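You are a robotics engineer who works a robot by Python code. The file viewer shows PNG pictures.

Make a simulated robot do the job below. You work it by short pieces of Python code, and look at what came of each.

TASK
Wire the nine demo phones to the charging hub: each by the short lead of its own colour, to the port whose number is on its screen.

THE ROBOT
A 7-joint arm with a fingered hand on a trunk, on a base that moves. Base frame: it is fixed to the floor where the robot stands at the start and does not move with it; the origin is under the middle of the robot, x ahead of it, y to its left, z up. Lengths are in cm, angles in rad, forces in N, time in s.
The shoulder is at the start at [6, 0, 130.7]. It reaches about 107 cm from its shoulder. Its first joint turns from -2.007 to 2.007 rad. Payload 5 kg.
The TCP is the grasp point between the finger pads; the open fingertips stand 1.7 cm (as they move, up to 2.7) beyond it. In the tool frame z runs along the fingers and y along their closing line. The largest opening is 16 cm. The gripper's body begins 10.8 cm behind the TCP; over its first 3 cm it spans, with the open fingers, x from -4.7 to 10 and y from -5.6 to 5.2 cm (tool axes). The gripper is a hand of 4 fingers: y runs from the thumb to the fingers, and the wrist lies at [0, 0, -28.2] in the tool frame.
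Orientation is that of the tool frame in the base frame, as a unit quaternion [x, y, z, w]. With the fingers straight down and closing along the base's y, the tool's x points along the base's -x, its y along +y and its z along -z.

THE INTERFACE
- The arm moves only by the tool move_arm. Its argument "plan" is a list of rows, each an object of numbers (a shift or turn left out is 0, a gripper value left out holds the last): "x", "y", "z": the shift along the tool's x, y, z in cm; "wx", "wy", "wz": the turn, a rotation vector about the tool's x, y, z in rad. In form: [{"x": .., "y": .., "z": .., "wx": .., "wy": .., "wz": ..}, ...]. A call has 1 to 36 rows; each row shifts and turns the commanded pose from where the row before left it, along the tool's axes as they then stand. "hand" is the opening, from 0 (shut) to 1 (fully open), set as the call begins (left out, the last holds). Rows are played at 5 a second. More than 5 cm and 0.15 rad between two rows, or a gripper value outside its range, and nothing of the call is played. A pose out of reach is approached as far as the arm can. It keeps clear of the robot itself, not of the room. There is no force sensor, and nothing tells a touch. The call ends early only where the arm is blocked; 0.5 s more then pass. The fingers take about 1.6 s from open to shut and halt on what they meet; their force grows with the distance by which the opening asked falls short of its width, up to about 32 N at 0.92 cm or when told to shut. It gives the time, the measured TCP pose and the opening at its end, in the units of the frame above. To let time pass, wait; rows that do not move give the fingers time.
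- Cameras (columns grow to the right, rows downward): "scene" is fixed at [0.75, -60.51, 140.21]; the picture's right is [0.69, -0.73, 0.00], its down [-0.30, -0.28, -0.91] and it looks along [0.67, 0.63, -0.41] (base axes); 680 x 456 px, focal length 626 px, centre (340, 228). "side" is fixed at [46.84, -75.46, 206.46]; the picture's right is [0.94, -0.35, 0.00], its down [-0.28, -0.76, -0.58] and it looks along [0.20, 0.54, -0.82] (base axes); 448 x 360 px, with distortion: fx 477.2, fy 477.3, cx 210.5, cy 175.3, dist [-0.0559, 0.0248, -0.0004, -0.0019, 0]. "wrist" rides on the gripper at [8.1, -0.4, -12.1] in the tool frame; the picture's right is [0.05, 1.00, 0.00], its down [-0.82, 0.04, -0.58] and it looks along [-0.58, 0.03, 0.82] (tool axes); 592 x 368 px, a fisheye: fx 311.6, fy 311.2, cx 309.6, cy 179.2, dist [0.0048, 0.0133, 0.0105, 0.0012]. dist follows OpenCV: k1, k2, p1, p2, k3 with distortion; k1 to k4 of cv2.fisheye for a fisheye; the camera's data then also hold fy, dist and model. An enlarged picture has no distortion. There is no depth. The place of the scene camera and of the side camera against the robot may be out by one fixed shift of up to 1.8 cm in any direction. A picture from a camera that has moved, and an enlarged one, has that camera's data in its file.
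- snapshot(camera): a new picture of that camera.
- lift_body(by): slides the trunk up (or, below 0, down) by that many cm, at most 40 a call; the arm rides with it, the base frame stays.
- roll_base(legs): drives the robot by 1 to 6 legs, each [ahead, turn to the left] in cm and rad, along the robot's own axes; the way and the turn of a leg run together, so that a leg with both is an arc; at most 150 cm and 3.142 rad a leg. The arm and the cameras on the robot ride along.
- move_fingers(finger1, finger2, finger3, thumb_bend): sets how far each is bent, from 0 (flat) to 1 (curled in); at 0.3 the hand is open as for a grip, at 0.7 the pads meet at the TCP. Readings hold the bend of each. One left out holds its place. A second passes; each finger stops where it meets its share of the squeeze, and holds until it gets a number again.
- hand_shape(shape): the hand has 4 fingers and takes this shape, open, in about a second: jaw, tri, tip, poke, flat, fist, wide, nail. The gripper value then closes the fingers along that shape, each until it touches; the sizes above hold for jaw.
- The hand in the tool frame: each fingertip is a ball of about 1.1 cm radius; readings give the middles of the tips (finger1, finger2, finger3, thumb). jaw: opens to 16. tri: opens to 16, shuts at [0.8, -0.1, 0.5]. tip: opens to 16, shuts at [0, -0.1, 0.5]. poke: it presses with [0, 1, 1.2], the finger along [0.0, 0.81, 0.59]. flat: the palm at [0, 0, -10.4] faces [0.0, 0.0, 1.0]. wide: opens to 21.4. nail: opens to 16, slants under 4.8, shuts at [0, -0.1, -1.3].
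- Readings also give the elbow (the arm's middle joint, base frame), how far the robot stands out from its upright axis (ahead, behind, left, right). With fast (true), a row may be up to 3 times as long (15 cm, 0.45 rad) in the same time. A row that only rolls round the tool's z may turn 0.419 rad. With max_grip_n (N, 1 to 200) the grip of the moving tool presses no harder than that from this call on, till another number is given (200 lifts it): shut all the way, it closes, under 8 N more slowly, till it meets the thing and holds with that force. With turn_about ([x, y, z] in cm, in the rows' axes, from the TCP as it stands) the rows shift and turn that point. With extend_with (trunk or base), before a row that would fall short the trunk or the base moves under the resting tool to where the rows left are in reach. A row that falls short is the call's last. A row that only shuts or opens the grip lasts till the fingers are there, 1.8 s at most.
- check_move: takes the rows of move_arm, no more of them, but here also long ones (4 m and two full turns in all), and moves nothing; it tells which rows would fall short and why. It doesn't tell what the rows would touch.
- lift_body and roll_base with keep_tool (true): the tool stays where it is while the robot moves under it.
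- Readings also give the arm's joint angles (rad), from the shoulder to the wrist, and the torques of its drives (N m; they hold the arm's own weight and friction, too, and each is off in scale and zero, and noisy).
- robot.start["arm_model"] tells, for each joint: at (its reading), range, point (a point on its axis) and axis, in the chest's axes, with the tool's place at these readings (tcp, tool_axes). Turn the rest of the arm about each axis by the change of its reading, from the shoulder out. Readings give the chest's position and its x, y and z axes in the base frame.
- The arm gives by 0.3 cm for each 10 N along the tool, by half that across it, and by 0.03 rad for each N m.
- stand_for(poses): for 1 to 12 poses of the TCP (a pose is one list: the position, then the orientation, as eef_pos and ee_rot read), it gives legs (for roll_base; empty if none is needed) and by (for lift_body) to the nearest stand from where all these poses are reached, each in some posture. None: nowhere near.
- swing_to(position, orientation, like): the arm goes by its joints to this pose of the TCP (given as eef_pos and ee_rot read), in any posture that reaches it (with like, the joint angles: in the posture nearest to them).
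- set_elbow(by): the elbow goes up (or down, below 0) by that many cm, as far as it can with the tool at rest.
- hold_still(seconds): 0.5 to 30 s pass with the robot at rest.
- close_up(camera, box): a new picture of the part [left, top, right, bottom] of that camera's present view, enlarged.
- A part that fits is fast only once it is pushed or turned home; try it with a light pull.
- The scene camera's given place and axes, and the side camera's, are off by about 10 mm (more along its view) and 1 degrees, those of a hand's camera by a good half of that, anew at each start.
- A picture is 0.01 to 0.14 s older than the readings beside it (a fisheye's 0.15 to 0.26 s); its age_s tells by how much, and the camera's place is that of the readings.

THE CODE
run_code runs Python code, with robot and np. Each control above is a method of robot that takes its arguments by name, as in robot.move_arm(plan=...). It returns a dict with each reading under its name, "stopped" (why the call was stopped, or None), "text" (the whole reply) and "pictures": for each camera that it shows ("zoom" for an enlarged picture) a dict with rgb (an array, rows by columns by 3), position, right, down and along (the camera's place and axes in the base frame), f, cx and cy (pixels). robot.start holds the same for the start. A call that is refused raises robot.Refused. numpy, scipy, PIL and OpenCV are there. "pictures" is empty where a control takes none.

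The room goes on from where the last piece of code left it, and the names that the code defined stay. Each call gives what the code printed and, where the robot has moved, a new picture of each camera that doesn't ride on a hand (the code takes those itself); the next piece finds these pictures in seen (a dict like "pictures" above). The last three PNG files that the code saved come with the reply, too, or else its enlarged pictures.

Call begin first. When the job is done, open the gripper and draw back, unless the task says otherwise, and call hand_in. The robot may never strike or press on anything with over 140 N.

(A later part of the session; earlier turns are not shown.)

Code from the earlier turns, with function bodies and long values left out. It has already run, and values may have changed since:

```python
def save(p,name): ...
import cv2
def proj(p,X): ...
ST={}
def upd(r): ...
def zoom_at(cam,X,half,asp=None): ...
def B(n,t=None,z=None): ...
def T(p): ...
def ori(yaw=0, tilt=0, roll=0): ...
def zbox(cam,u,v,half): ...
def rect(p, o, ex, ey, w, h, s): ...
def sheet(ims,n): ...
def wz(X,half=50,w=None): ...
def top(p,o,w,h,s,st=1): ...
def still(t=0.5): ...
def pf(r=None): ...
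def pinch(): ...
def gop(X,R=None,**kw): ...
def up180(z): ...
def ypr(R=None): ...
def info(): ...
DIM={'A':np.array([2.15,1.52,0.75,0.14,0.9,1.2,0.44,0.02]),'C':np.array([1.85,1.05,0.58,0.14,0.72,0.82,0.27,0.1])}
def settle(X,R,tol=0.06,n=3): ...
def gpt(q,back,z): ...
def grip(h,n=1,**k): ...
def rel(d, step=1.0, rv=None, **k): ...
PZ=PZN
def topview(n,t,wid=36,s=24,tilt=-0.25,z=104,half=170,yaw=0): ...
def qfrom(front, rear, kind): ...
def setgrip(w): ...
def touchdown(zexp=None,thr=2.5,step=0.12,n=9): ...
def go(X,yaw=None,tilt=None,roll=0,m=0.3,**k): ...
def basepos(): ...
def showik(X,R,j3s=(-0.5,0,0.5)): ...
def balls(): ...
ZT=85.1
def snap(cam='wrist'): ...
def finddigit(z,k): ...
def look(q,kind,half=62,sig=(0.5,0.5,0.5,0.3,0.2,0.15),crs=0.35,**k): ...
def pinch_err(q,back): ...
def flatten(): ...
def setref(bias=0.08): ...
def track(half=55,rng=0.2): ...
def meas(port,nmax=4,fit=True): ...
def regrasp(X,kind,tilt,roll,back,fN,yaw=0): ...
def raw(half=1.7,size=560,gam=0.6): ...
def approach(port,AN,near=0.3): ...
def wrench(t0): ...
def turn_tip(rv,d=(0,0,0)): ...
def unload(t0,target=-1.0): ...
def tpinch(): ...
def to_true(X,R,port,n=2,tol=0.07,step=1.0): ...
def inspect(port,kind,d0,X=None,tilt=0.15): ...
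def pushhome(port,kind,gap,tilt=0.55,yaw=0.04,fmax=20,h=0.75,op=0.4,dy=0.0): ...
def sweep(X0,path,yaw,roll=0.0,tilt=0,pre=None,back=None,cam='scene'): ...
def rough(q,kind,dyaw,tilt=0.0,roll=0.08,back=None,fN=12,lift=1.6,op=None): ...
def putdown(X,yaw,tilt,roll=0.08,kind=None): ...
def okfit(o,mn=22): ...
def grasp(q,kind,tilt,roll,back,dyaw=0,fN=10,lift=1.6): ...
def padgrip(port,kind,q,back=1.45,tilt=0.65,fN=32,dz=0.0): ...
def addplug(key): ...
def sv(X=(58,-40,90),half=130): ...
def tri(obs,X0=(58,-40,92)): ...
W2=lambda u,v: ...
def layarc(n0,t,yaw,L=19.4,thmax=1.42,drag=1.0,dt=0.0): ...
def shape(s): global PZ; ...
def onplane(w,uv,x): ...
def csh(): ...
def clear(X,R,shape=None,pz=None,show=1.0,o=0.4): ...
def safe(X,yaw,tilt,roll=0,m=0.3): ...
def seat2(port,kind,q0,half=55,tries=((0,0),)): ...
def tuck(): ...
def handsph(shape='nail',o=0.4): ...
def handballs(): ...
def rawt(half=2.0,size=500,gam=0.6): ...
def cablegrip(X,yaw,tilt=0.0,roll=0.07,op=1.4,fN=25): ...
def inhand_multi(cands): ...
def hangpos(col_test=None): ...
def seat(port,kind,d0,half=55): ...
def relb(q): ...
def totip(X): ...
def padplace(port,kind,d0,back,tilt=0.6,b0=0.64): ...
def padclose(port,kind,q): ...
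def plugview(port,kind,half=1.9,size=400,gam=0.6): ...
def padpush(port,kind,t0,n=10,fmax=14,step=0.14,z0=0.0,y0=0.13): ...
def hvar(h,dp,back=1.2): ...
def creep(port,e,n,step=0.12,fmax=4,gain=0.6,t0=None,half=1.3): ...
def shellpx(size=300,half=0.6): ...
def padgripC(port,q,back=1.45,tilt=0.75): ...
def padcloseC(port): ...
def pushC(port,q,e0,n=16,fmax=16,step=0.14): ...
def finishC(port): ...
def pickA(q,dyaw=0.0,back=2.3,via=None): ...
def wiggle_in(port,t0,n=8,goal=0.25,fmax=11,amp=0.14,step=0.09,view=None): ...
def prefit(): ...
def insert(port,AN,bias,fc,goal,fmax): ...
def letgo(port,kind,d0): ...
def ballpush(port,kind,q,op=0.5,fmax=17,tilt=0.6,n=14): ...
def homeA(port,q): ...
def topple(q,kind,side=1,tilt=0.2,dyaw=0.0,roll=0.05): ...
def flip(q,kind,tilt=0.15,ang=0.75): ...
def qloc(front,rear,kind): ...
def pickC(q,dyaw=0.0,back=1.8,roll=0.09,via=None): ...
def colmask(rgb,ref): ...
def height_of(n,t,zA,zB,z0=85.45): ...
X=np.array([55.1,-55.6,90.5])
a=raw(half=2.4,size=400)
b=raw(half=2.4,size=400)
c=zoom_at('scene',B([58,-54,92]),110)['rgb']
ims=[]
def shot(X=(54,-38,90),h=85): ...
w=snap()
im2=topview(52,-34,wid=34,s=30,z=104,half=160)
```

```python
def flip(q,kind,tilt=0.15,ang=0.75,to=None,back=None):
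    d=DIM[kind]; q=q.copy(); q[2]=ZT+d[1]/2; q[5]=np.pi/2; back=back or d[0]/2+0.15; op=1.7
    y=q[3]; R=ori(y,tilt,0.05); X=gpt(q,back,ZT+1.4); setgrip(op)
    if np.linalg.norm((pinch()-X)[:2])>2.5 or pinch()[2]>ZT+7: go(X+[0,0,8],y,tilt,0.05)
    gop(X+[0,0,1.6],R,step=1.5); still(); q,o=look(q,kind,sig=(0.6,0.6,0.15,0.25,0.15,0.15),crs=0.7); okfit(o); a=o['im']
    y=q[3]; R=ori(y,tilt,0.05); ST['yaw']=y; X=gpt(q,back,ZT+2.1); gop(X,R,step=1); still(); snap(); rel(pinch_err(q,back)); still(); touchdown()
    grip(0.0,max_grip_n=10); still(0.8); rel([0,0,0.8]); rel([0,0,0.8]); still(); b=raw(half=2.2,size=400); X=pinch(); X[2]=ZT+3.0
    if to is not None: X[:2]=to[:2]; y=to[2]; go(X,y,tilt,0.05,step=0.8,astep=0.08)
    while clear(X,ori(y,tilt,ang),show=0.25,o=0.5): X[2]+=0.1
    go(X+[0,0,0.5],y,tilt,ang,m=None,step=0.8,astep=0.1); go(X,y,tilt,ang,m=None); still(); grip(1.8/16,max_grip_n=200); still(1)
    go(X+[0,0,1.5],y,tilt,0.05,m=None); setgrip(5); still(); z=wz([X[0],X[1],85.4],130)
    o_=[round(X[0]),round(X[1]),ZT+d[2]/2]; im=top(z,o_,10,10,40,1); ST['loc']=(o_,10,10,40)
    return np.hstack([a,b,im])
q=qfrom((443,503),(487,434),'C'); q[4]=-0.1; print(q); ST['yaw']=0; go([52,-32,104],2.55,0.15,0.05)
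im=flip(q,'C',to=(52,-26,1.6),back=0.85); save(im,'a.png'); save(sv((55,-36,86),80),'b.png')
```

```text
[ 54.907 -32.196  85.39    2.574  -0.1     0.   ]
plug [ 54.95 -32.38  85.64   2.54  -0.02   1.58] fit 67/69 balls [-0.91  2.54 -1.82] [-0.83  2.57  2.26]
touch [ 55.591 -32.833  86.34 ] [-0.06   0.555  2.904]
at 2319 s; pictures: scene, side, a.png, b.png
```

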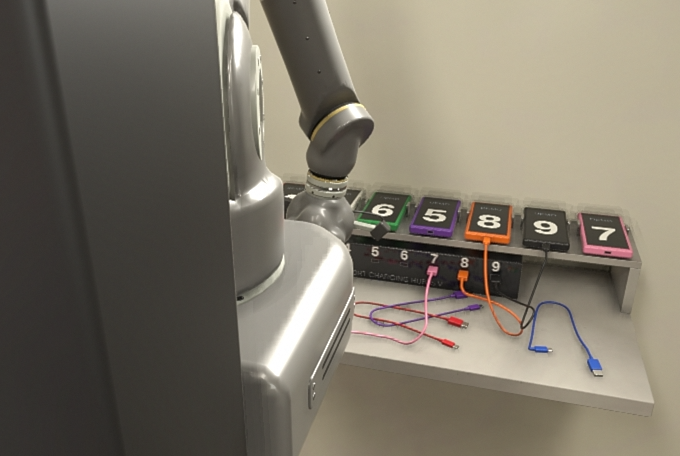

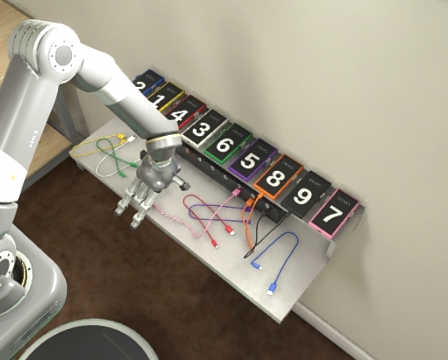

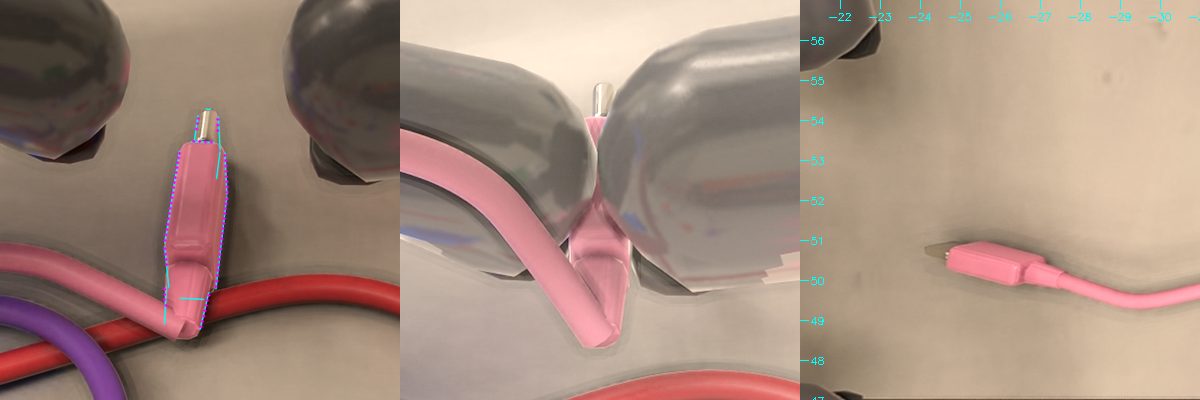

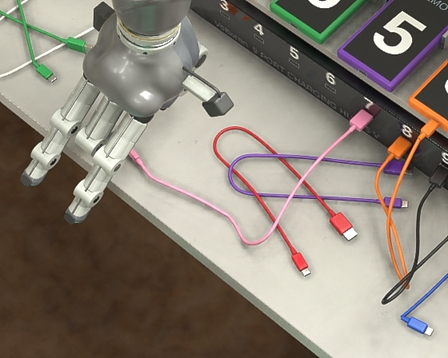

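```python
q=qloc((125,250),(238,270),'C'); print(q); im=flip(q,'C',ang=0.95,to=(52.5,-26,1.45)); save(im,'a.png')
```

```text
[ 50.598 -24.981  85.39    1.396  -0.03    0.   ]
plug [ 50.67 -25.28  85.66   1.35  -0.06   1.57] fit 67/70 balls [-1.04  2.45 -2.01] [-0.84  2.47  2.06]
touch [ 50.668 -26.198  86.17 ] [ 0.114 -0.373  4.607]
at 2346 s; pictures: scene, side, a.png
```

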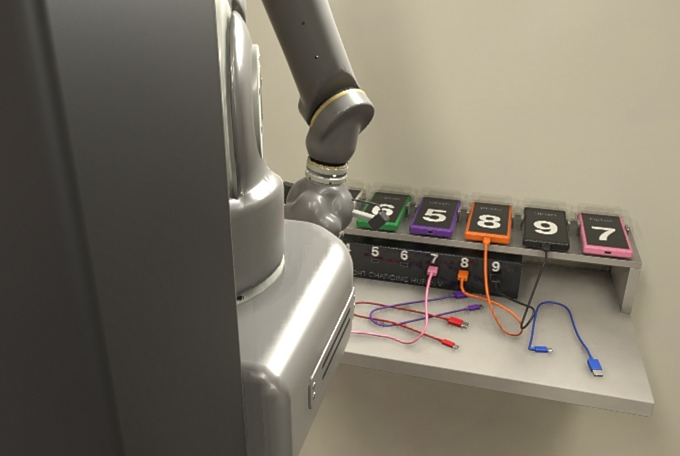

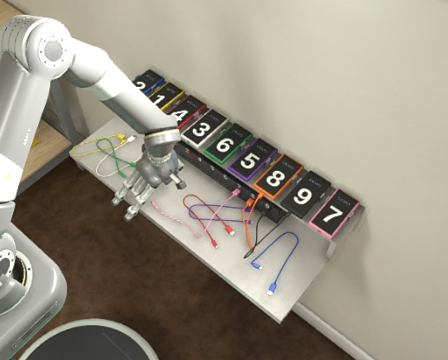

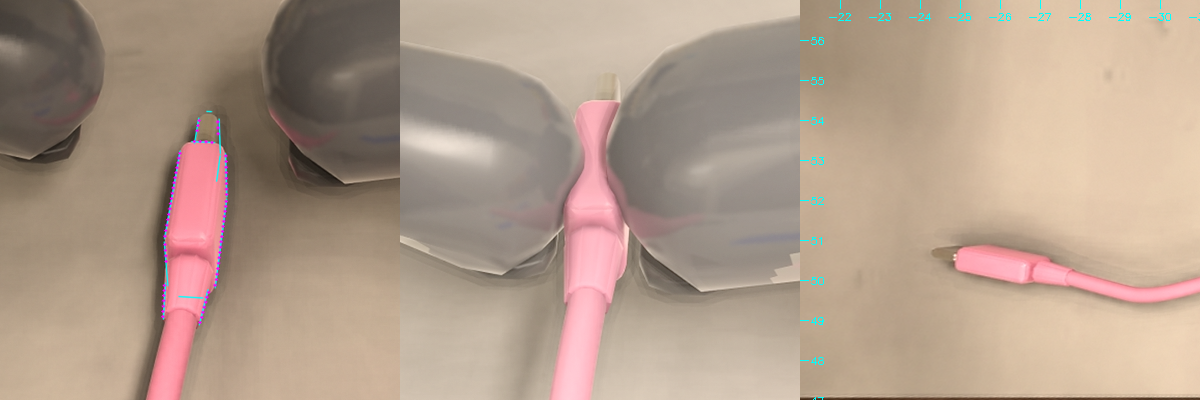

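```python
def pressroll(q,kind,tilt=0.1,who='th',off=0.2):
    d=DIM[kind]; q=q.copy(); q[2]=ZT+d[1]/2; q[5]=np.pi/2; setgrip(3.0); y=q[3]; R=ori(y,tilt,0.0); X=gpt(q,d[0]/2,ZT+3.6)
    if np.linalg.norm((pinch()-X)[:2])>4 or pinch()[2]>ZT+7: go(X+[0,0,6],y,tilt,0.0)
    gop(X,R,step=1.5); still(); q,o=look(q,kind,sig=(0.6,0.6,0.15,0.25,0.15,0.15),crs=0.7); okfit(o); a=o['im']
    y=q[3]; R=ori(y,tilt,0.0); ST['yaw']=y; v=np.array([np.sin(y),-np.cos(y),0])*(1 if who=='th' else -1); k=1 if who=='th' else 0; r=(1.12,1.28)[k]
    tgt=gpt(q,d[0]/2,ZT+d[1]+r+0.55)+v*off; gop(pinch()+[0,0,0.2],R); still()
    for i in range(2): snap(); rel(tgt-T(balls()[k][0]),0.8); still()
    touchdown(thr=2.0,step=0.1,n=10); b=wz(q[:3],70); L=1.15*d[1]
    for i in range(6): rel(v*L/6+[0,0,-0.02*i],0.2)
    still(); c=wz(q[:3],70); rel([0,0,1.8],0.6); rel(v*(-1.5),1); setgrip(5); still(); z=wz([q[0],q[1],85.4],130)
    o_=[round(q[0]),round(q[1]),ZT+d[2]/2]; im=top(z,o_,10,10,40,1); ST['loc']=(o_,10,10,40)
    return np.hstack([cv2.resize(up180(x),(400,400)) for x in (b,c)]+[im])
q=qloc((133,252),(238,270),'C'); print(q); im=pressroll(q,'C'); save(im,'a.png')
```

```text
[ 50.57  -25.081  85.39    1.401  -0.03    0.   ]
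plug [ 50.52 -25.3   85.75   1.38  -0.03   1.55] fit 70/71 balls [-0.87  3.14 -2.32] [-0.86  3.27  3.  ]
touch [ 47.867 -25.603  87.194] [ 0.34  -0.051  2.99 ]
at 2371 s; pictures: scene, side, a.png
```

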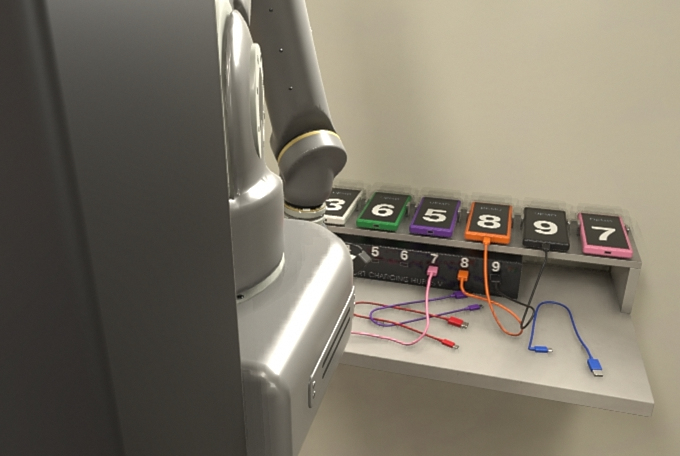

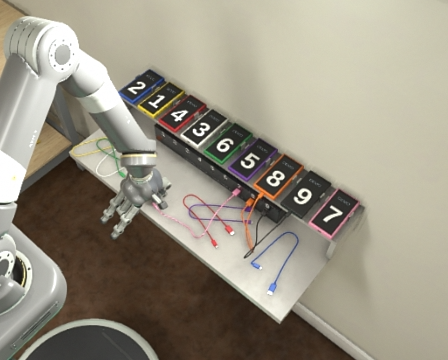

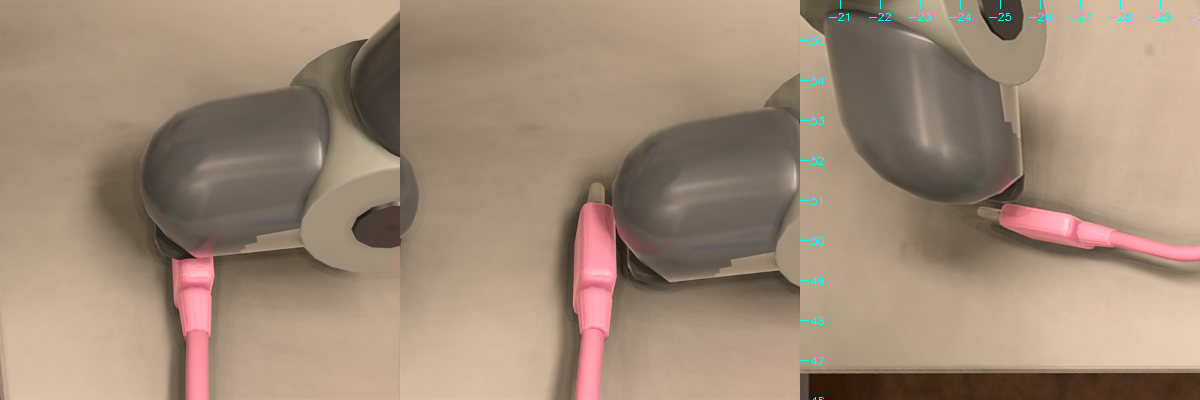

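```python
rel([0,0,3],1.5); ST['yaw']=ypr()[0]; setgrip(1.4); go([49.5,-31.5,93],1.6,0,0.05); still(); z=wz([50,-31,85.3],110); o_=[50,-31,85.3]; im=top(z,o_,10,8,45,1)
# find the cable across the closing line
g=rect(z,o_,[0,-1,0],[-1,0,0],10,8,45).astype(float); col=g[:,int((0.6+5)*45)-3:int((0.6+5)*45)+4].mean(1); s=col[:,0]-col[:,1]; s=s-np.median(s); k=np.where(s>0.6*s.max())[0]; nc=o_[0]-(k.mean()/45-4); print(nc,len(k))
save(im,'a.png')
if len(k)<25 and abs(nc-49.8)<0.8:
    b=cablegrip((nc,-31.6),1.6,0,0.05,fN=20); go([53,-29,92.5],1.6,0,0,step=0.7); still(2); c=raw(half=4,size=350); d=up180(wz(pinch()+[0,3.5,-3.5],70)); save(np.hstack([b,cv2.resize(d,(350,350))]),'b.png')
```

```text
49.733333333333334 17
[]
touch [ 49.696 -31.496  86.114] [1.462 0.253 5.315]
nail 0.0 [0.25, 0.77, 0.26, 0.87] [[3.0, 9.69, 0.37], [0.01, 0.47, -1.33], [-2.94, 9.59, 0.39], [-0.02, -1.19, -1.49]]
at 2396 s; pictures: scene, side, a.png, b.png
```

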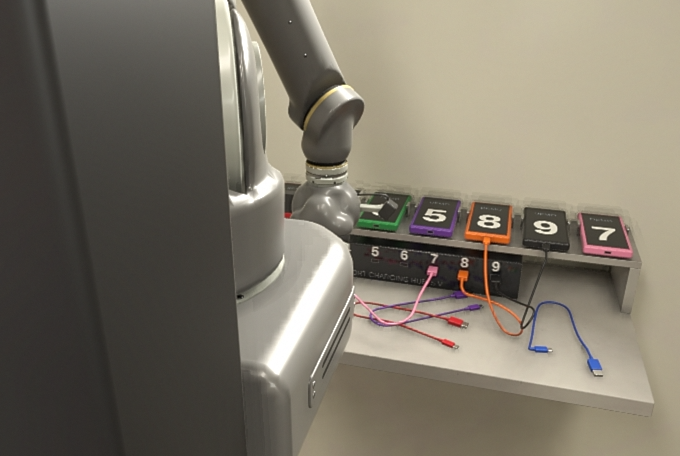

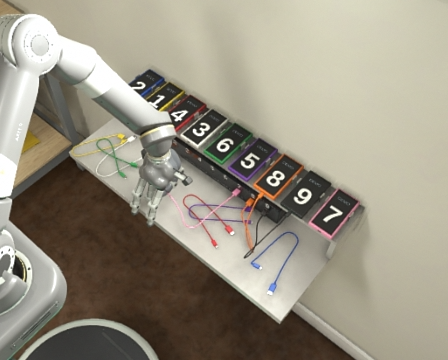

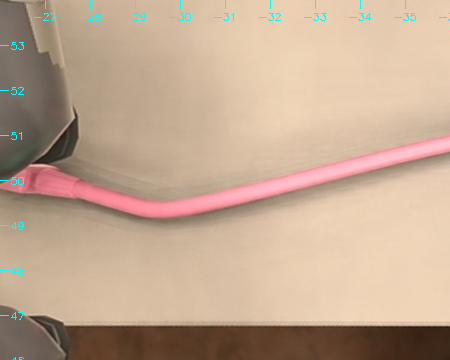

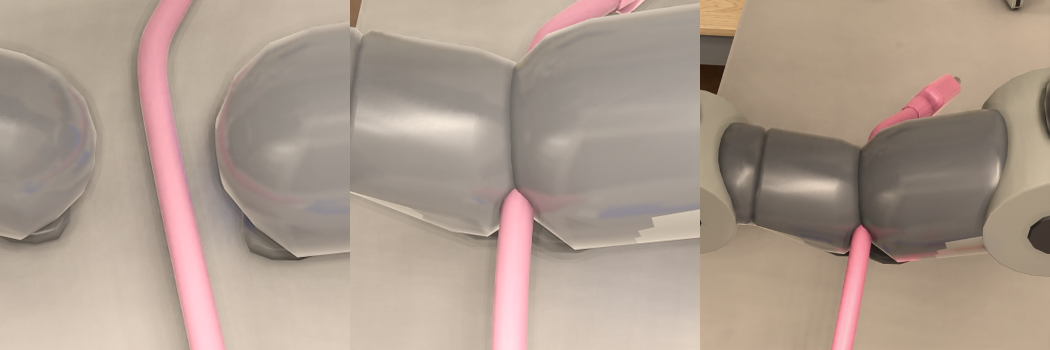

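```python
w=snap(); u,v=proj(w,B(pinch()+[2.5,5,-2]))[0]; z=zbox('wrist',u,v,45); save(np.hstack([cv2.resize(up180(z),(450,450)),cv2.resize(zoom_at('side',B(pinch()+[2,4,-2]),35)['rgb'],(563,450))]),'a.png'); info()
```

```text
pinch [ 53.002 -28.971  92.552] yaw,tilt,roll [1.603 0.001 0.006] j [-0.463, 0.887, -0.469, 1.951, -2.178, -0.586, -0.461] t 2395.7
at 2396 s; pictures: a.png
```

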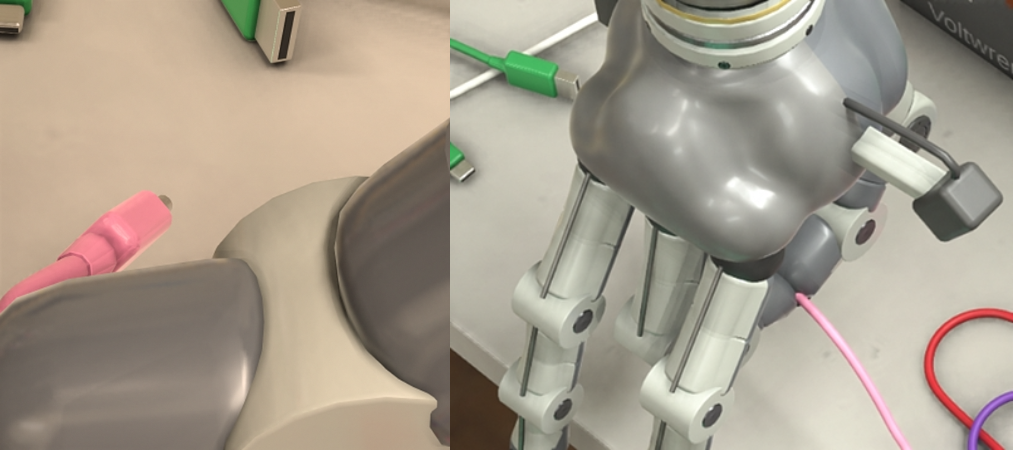

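```python
def look_tip(): 
    w=snap(); u,v=proj(w,B(pinch()+[0.3,5,-2.5]))[0]; return cv2.resize(up180(zbox('wrist',u,v,75)),(400,400))
ims=[]; y=1.6
go([52.5,-30,93],y,0.0,0.8,astep=0.07); still(1); ims.append(look_tip())
X=np.array([52.5,-30,88.0])
while clear(X,ori(y,-0.15,0.8),show=0.2,o=0.0): X[2]+=0.1
print(X); go(X,y,-0.15,0.8,step=0.5,m=None); still(2); ims.append(look_tip()); ims.append(cv2.resize(zoom_at('side',B(pinch()+[0,4,-2]),35)['rgb'],(500,400)))
save(np.hstack(ims),'a.png')
```

```text
[ 52.5 -30.   89.1]
at 2404 s; pictures: scene, side, a.png
```

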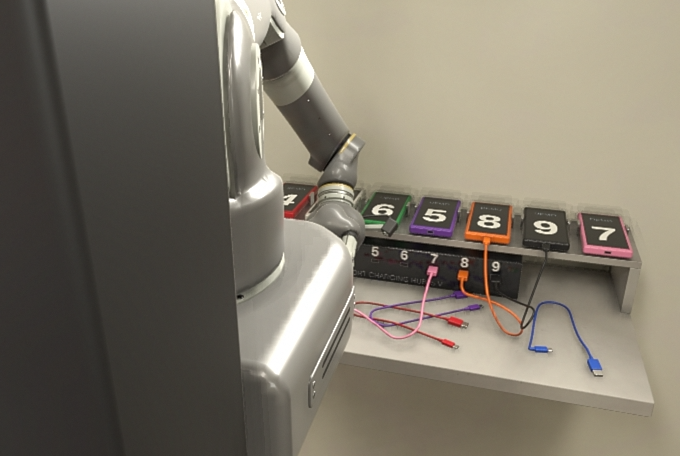

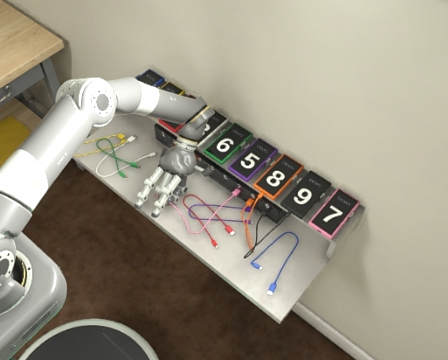

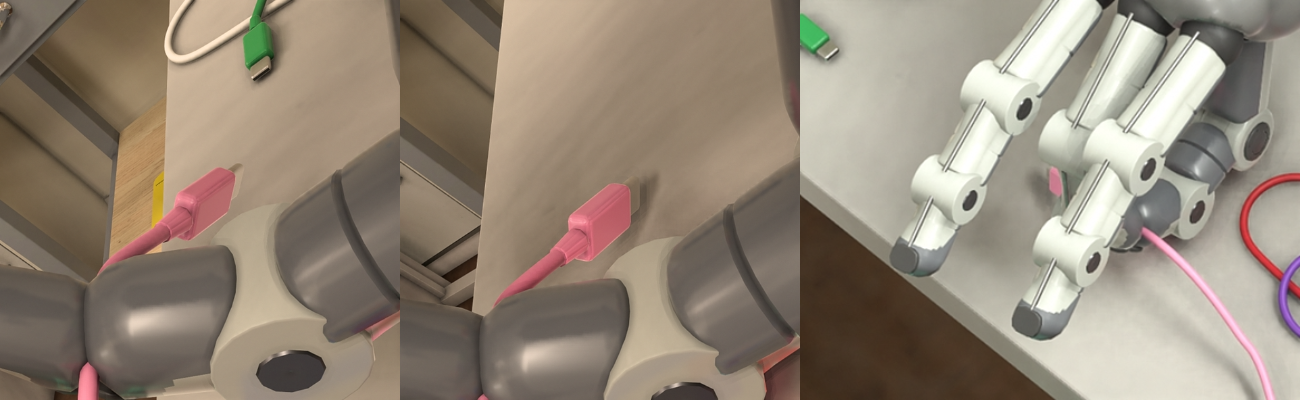

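```python
ims=[]
for tl,rl in ((-0.55,0.8),(-0.5,0.55),(-0.4,0.3),(-0.25,0.08)):
    X=np.array([52.5,-30,86.6])
    while [c for c in clear(X,ori(y,tl,rl),show=0.1,o=0.0) if c[0] not in('f1','f3')]: X[2]+=0.1
    go(X,y,tl,rl,step=0.4,astep=0.05,m=None); still(1); ims.append(look_tip()); print(X)
save(np.hstack(ims),'a.png')
```

```text
[ 52.5 -30.   89.2]
[ 52.5 -30.   88.2]
[ 52.5 -30.   87.2]
[ 52.5 -30.   86.6]
at 2415 s; pictures: scene, side, a.png
```

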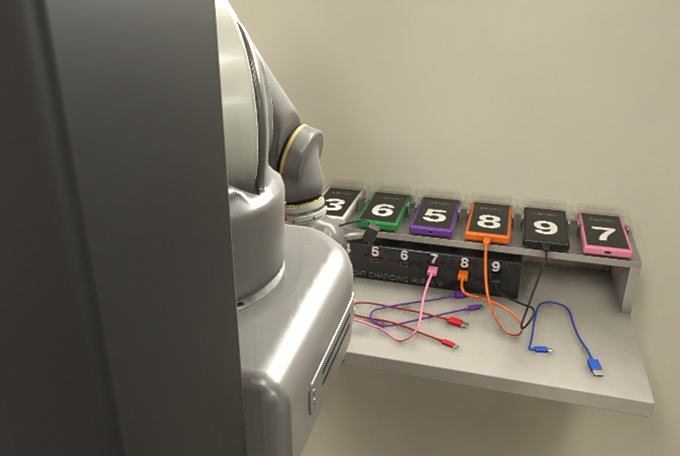

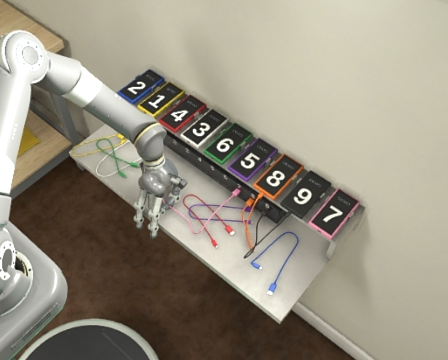

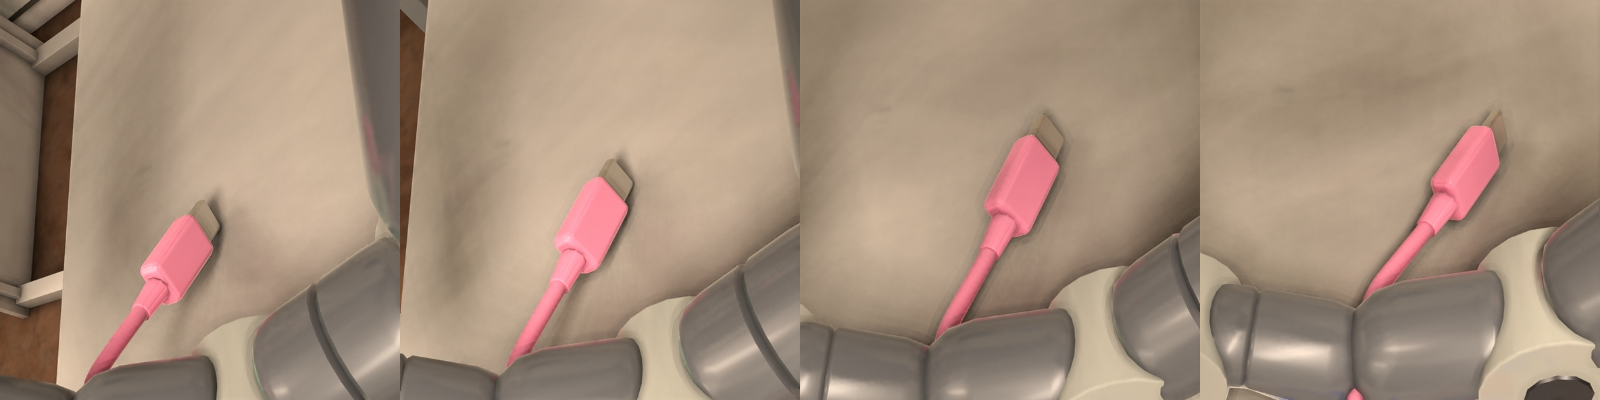

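```python
grip(2.5/16,max_grip_n=200); still(); rel([0,0,3],1); go([52,-27,92],1.3,0.1,0.05); setgrip(7); still(); z=wz([53,-26,85.4],130)
o_=[53,-26,ZT+0.6]; im=top(z,o_,10,10,40,1); ST['loc']=(o_,10,10,40); save(im,'a.png')
```

```text
at 2421 s; pictures: scene, side, a.png
```

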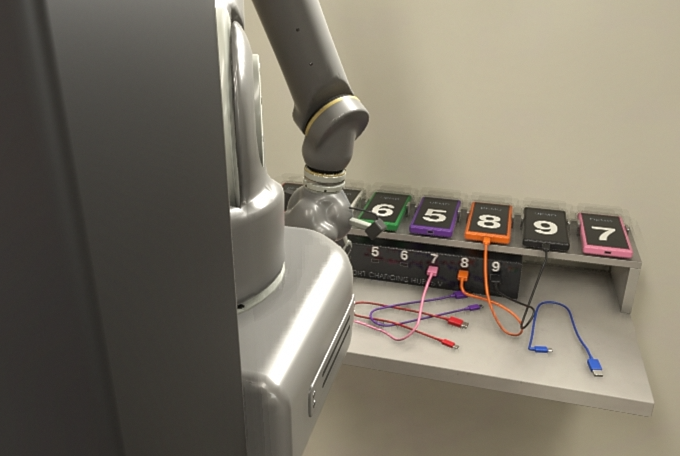

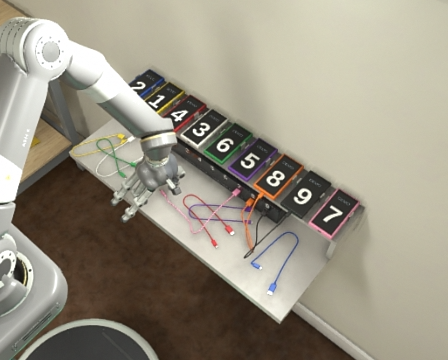

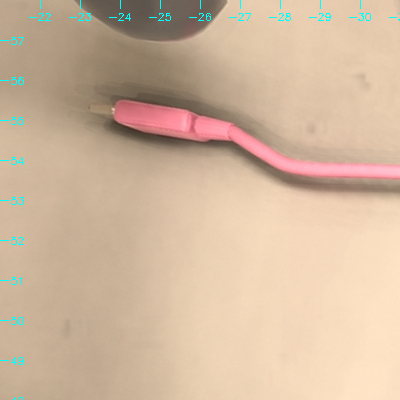

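```python
setgrip(14); go([52,-30,100],0,0.0); im=topview(54,-34,44,26,z=106,half=200); ST['yaw']=0; save(im,'a.png')
```

```text
at 2426 s; pictures: scene, side, a.png
```

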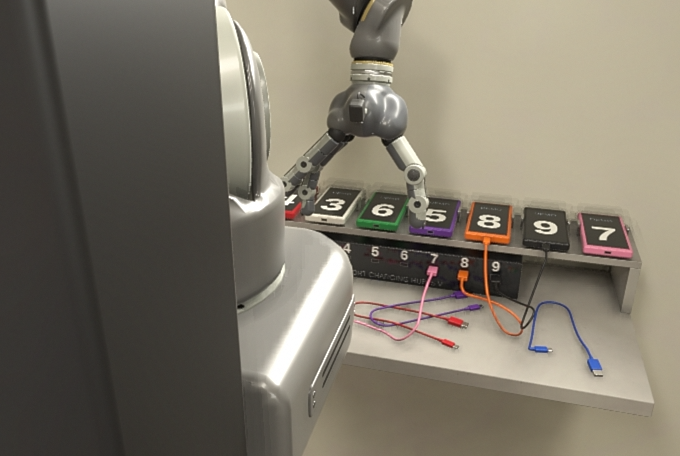

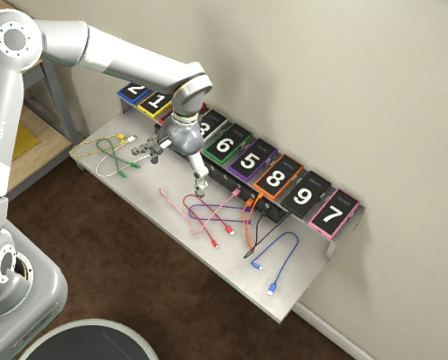

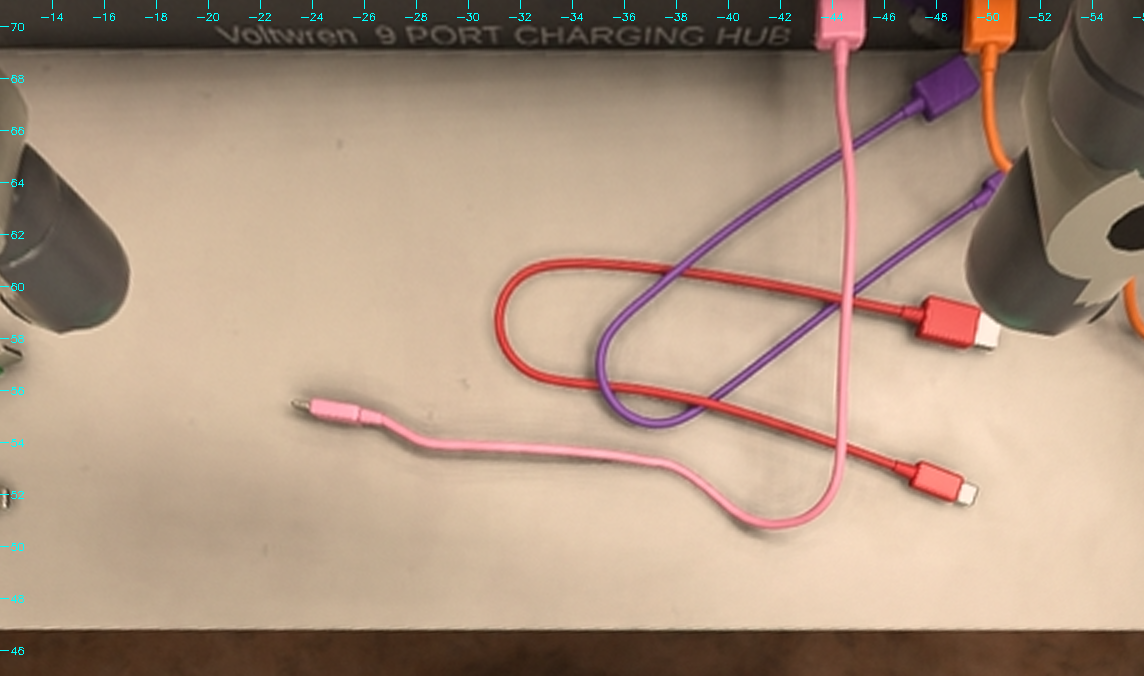

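```python
print(basepos())
for yaw,tilt,roll in [(-1.45,0.0,0.05),(-1.6,0,0.05),(-1.71,0,0.05),(-1.45,0,1.0),(-1.71,0,1.0),(-1.71,0.1,0.5)]:
    print(yaw,tilt,roll); showik(np.array([55,-25,88.]),ori(yaw,tilt,roll))
for roll in (0.8,1.0,1.2,1.4):
    X=np.array([55,-25,86.]); 
    while clear(X,ori(-1.6,0,roll),show=0.2,o=0.5): X[2]+=0.05
    print(roll,X, clear(X,ori(-1.6,0,roll),show=1.0,o=0.5))
print(PZ)
```

```text
[ -2.062 -32.85    0.018]
-1.45 0.0 0.05
[-0.56  1.01 -0.5   1.87  0.89  0.56 -0.93] margin 0.69
[-0.56  1.01 -0.5   1.87 -1.97 -0.56  2.5 ] margin 0.50
[-0.14  0.92  0.    1.87 -0.09  0.34 -0.05] margin 0.69
[-0.14  0.92  0.    1.87 -3.06 -0.34 -3.02] margin -0.20
[ 0.28  1.01  0.5   1.87 -1.18  0.56  0.71] margin 0.69
[ 0.28  1.01  0.5   1.87  2.25 -0.56 -2.14] margin 0.61
-1.6 0 0.05
[-0.56  1.01 -0.5   1.87  0.88  0.55 -0.76] margin 0.69
[-0.56  1.01 -0.5   1.87 -1.98 -0.55  2.66] margin 0.34
[-0.14  0.92  0.    1.87 -0.12  0.34  0.13] margin 0.69
[-0.14  0.92  0.    1.87 -3.09 -0.34 -2.84] margin -0.22
[ 0.28  1.01  0.5   1.87 -1.19  0.57  0.87] margin 0.69
[ 0.28  1.01  0.5   1.87  2.24 -0.57 -1.98] margin 0.62
-1.71 0 0.05
[-0.56  1.01 -0.5   1.87  0.87  0.55 -0.64] margin 0.69
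[-0.56  1.01 -0.5   1.87 -1.99 -0.55  2.79] margin 0.22
[-0.14  0.92  0.    1.87 -0.14  0.35  0.26] margin 0.69
[-0.14  0.92  0.    1.87 -3.1  -0.35 -2.71] margin -0.24
[ 0.28  1.01  0.5   1.87 -1.2   0.58  0.99] margin 0.69
[ 0.28  1.01  0.5   1.87  2.24 -0.58 -1.86] margin 0.62
-1.45 0 1.0
[-0.81  1.35 -0.5   2.27  2.89  1.47 -2.89] margin -0.02
[-0.81  1.35 -0.5   2.27  0.6  -1.47  1.1 ] margin 0.29
[-0.16  1.18  0.    2.27  0.51 -1.56  0.48] margin 0.29
[-0.16  1.18  0.    2.27  2.73  1.56  2.7 ] margin 0.13
[ 0.49  1.35  0.5   2.27  0.37 -1.55 -0.18] margin 0.29
[0.49 1.35 0.5  2.27 2.6  1.55 2.05] margin 0.26
-1.71 0 1.0
[-0.98  1.33 -0.5   2.24  0.78 -1.13  1.05] margin 0.33
[-0.98  1.33 -0.5   2.24 -2.97  1.13 -2.7 ] margin -0.11
[-0.35  1.17  0.    2.24  0.87 -1.47  0.56] margin 0.33
[-0.35  1.17  0.    2.24 -3.12  1.47  2.85] margin -0.26
[ 0.27  1.33  0.5   2.24  0.8  -1.75  0.1 ] margin 0.33
[0.27 1.33 0.5  2.24 2.87 1.75 2.16] margin -0.00
-1.71 0.1 0.5
[-0.77  1.03 -0.5   2.13  0.01 -0.33  0.91] margin 0.43
[-0.77  1.03 -0.5   2.13  2.98  0.33 -2.39] margin -0.12
[-0.29  0.93  0.    2.13  0.89 -0.51 -0.17] margin 0.43
[-0.29  0.93  0.    2.13 -2.51  0.51  2.71] margin 0.29
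[ 0.19  1.03  0.5   2.13  1.16 -0.88 -0.55] margin 0.43
[ 0.19  1.03  0.5   2.13 -2.45  0.88  2.13] margin 0.42
0.8 [ 55.   -25.    89.45] [('th', 'table', 0.25)]
1.0 [ 55.  -25.   90.6] [('th', 'table', 0.23)]
1.2 [ 55.   -25.    91.95] [('th', 'table', 0.24)]
1.4 [ 55.  -25.   93.1] [('th', 'table', 0.24)]
[ 0.   -0.1  -1.28]
at 2426 s; pictures: none, as the robot has not moved
```

```python
q=qfrom((310,408),(360,414),'C'); print(q)
def tap(q,kind,side=-1,dyaw=0.0,tilt=0.1,roll=0.05,h=None,L=5.0,run=2.6,op=4.4):
    d=DIM[kind]; q=q.copy(); q[2]=ZT+d[1]/2; q[5]=np.pi/2; q[4]=0; back=d[0]/2; y=q[3]+dyaw; R=ori(y,tilt,roll)
    X=gpt(q,back,ZT+1.4); v=side*np.array([-np.sin(y),np.cos(y),0])
    setgrip(op); go(X+[0,0,8],y,tilt,roll); gop(X+[0,0,2.0],R,step=1.5); still(); q,o=look(q,kind,sig=(0.6,0.6,0.15,0.2,0.08,0.15),crs=0.6); a=o['im']
    X=gpt(q,back,ZT+2.0)-v*(run+d[2]/2-op/2); print([x for x in clear(X+v*L,R,show=0.6,o=2.2)])
    gop(X,R,step=1); still(); touchdown(n=14); rel([0,0,(h or 0.74*d[1])+0.08]); still(); b=raw(half=3,size=400)
    dv=ST['R'].T@B(v*L); upd(robot.move_arm(plan=[{},dict(x=float(dv[0]),y=float(dv[1]),z=float(dv[2])),{},{}],fast=True)); still(); c=raw(half=3,size=400)
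    rel([0,0,2.0],0.8); still(); setgrip(7); X=pinch(); z=wz([X[0],X[1],85.4],130); o_=[round(X[0]),round(X[1]),ZT+d[2]/2]; im=top(z,o_,10,10,40,1); ST['loc']=(o_,10,10,40)
    return np.hstack([a,b,c,im])
im=tap(q,'C'); save(im,'a.png')
```

```text
[ 55.26  -24.324  85.39    1.451  -0.03    0.   ]
plug [ 55.29 -24.32  85.71   1.41  -0.02   1.58] fit 69/70 balls [-1.06  2.81 -3.24] [-0.9   2.74  3.41]
[('th', 'hub', 0.14)]
touch [ 54.522 -25.192  86.249] [ 0.01  -0.122  2.733]
at 2449 s; pictures: scene, side, a.png
```

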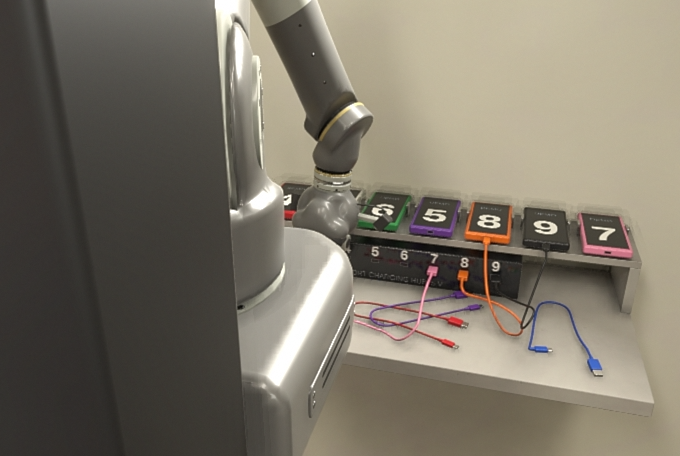

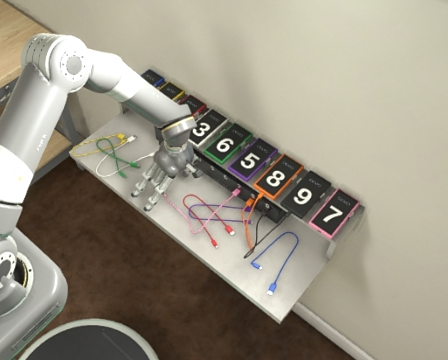

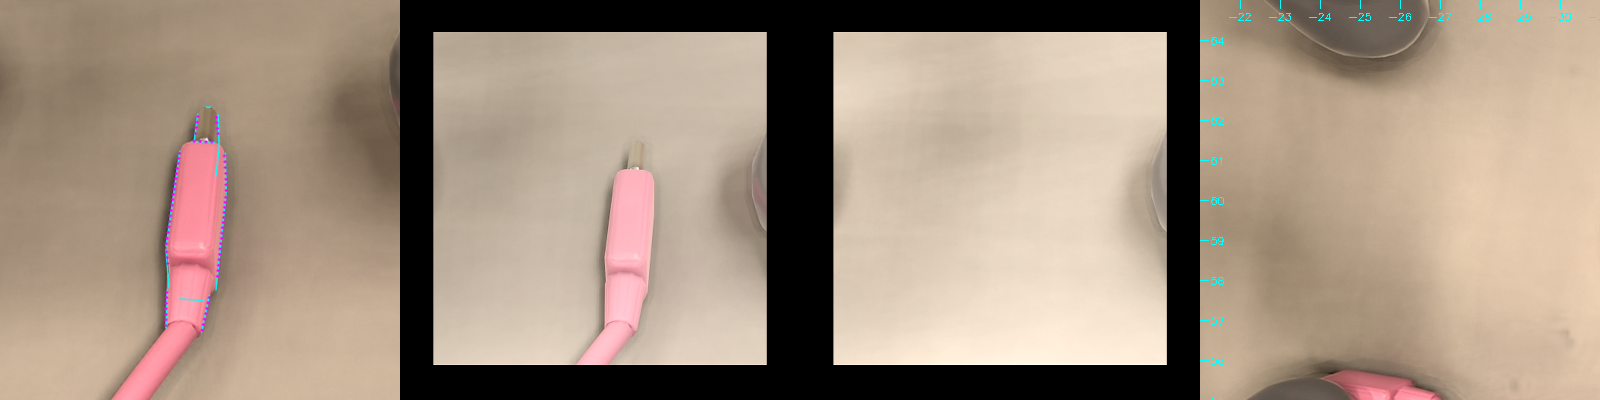

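```python
rel([0,0,1]); rel([-4.5,0,0],2); still(); X=pinch(); z=wz([X[0],X[1],85.4],130); o_=[round(X[0]),round(X[1]),ZT+0.4]; im=top(z,o_,10,10,40,1); ST['loc']=(o_,10,10,40)
save(im,'a.png'); print(ST['r']['fingertips'],ypr())
```

```text
[[2.98, 12.2, -1.41], [-0.04, 4.51, 0.45], [-3.04, 12.24, -1.3], [0.01, -4.81, 0.3]] [1.452 0.1   0.047]
at 2451 s; pictures: scene, side, a.png
```

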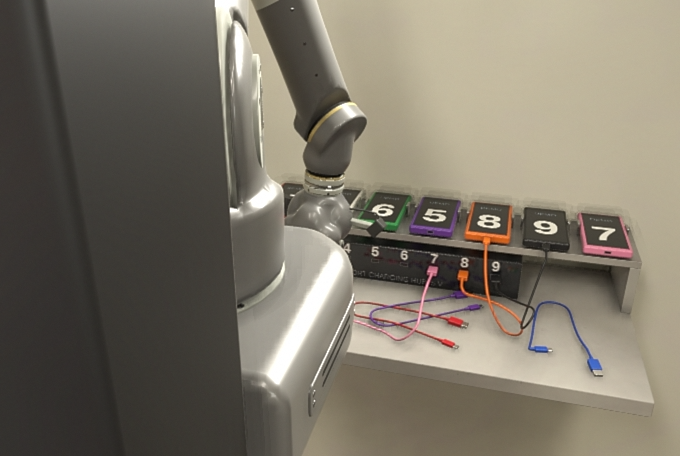

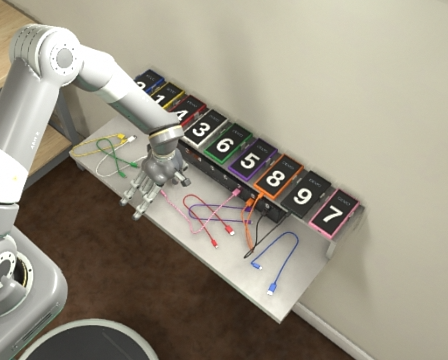

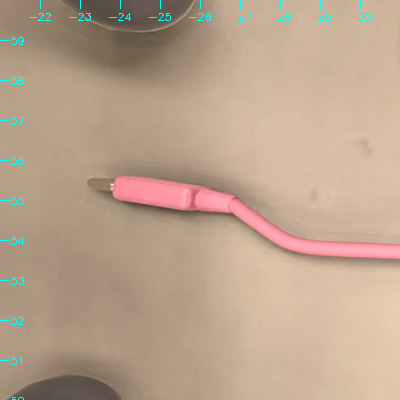

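```python
q=qloc((113,188),(193,198),'C')
im=tap(q,'C',h=0.42,L=4.2,run=2.3,op=4.0); save(im,'a.png')
```

```text
plug [ 55.25 -24.36  85.7    1.41  -0.01   1.58] fit 72/73 balls [-0.9   2.96 -3.1 ] [-0.68  2.91  3.24]
[]
touch [ 54.681 -25.066  86.248] [ 0.321 -0.199  2.603]
at 2469 s; pictures: scene, side, a.png
```

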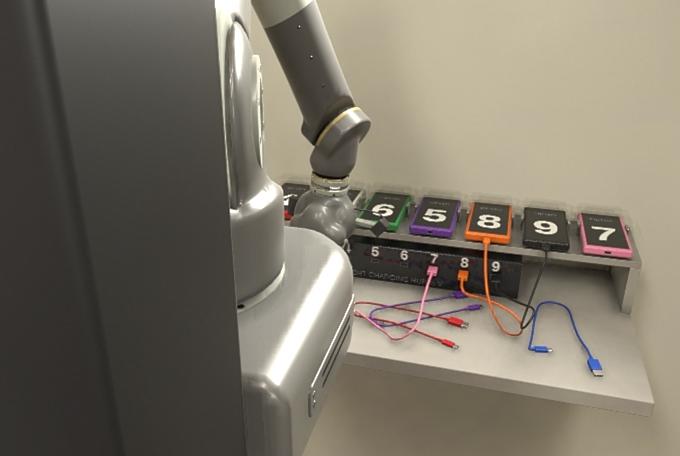

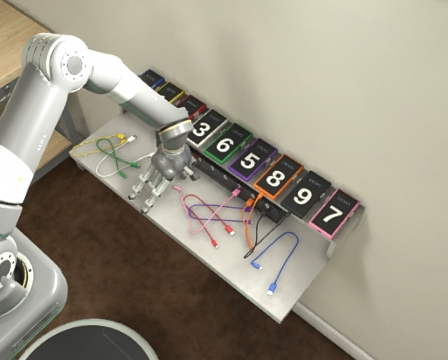

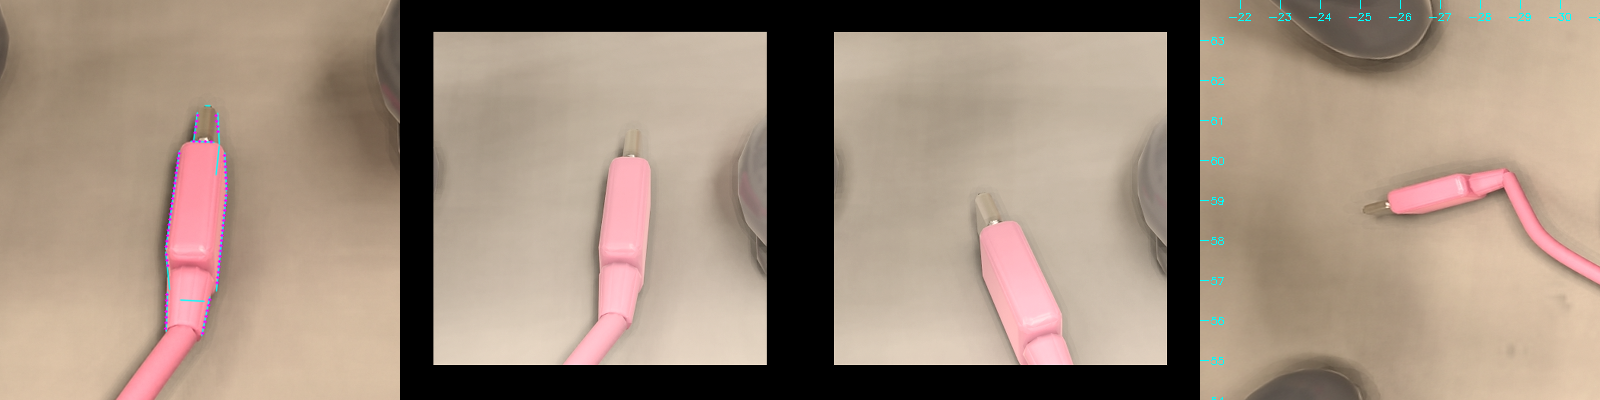

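```python
rel([-2,0,6],2); setgrip(14); go([52,-30,100],0,0.0); im=topview(54,-34,36,30,z=104,half=170); ST['yaw']=0; save(im,'a.png')
```

```text
at 2476 s; pictures: scene, side, a.png
```

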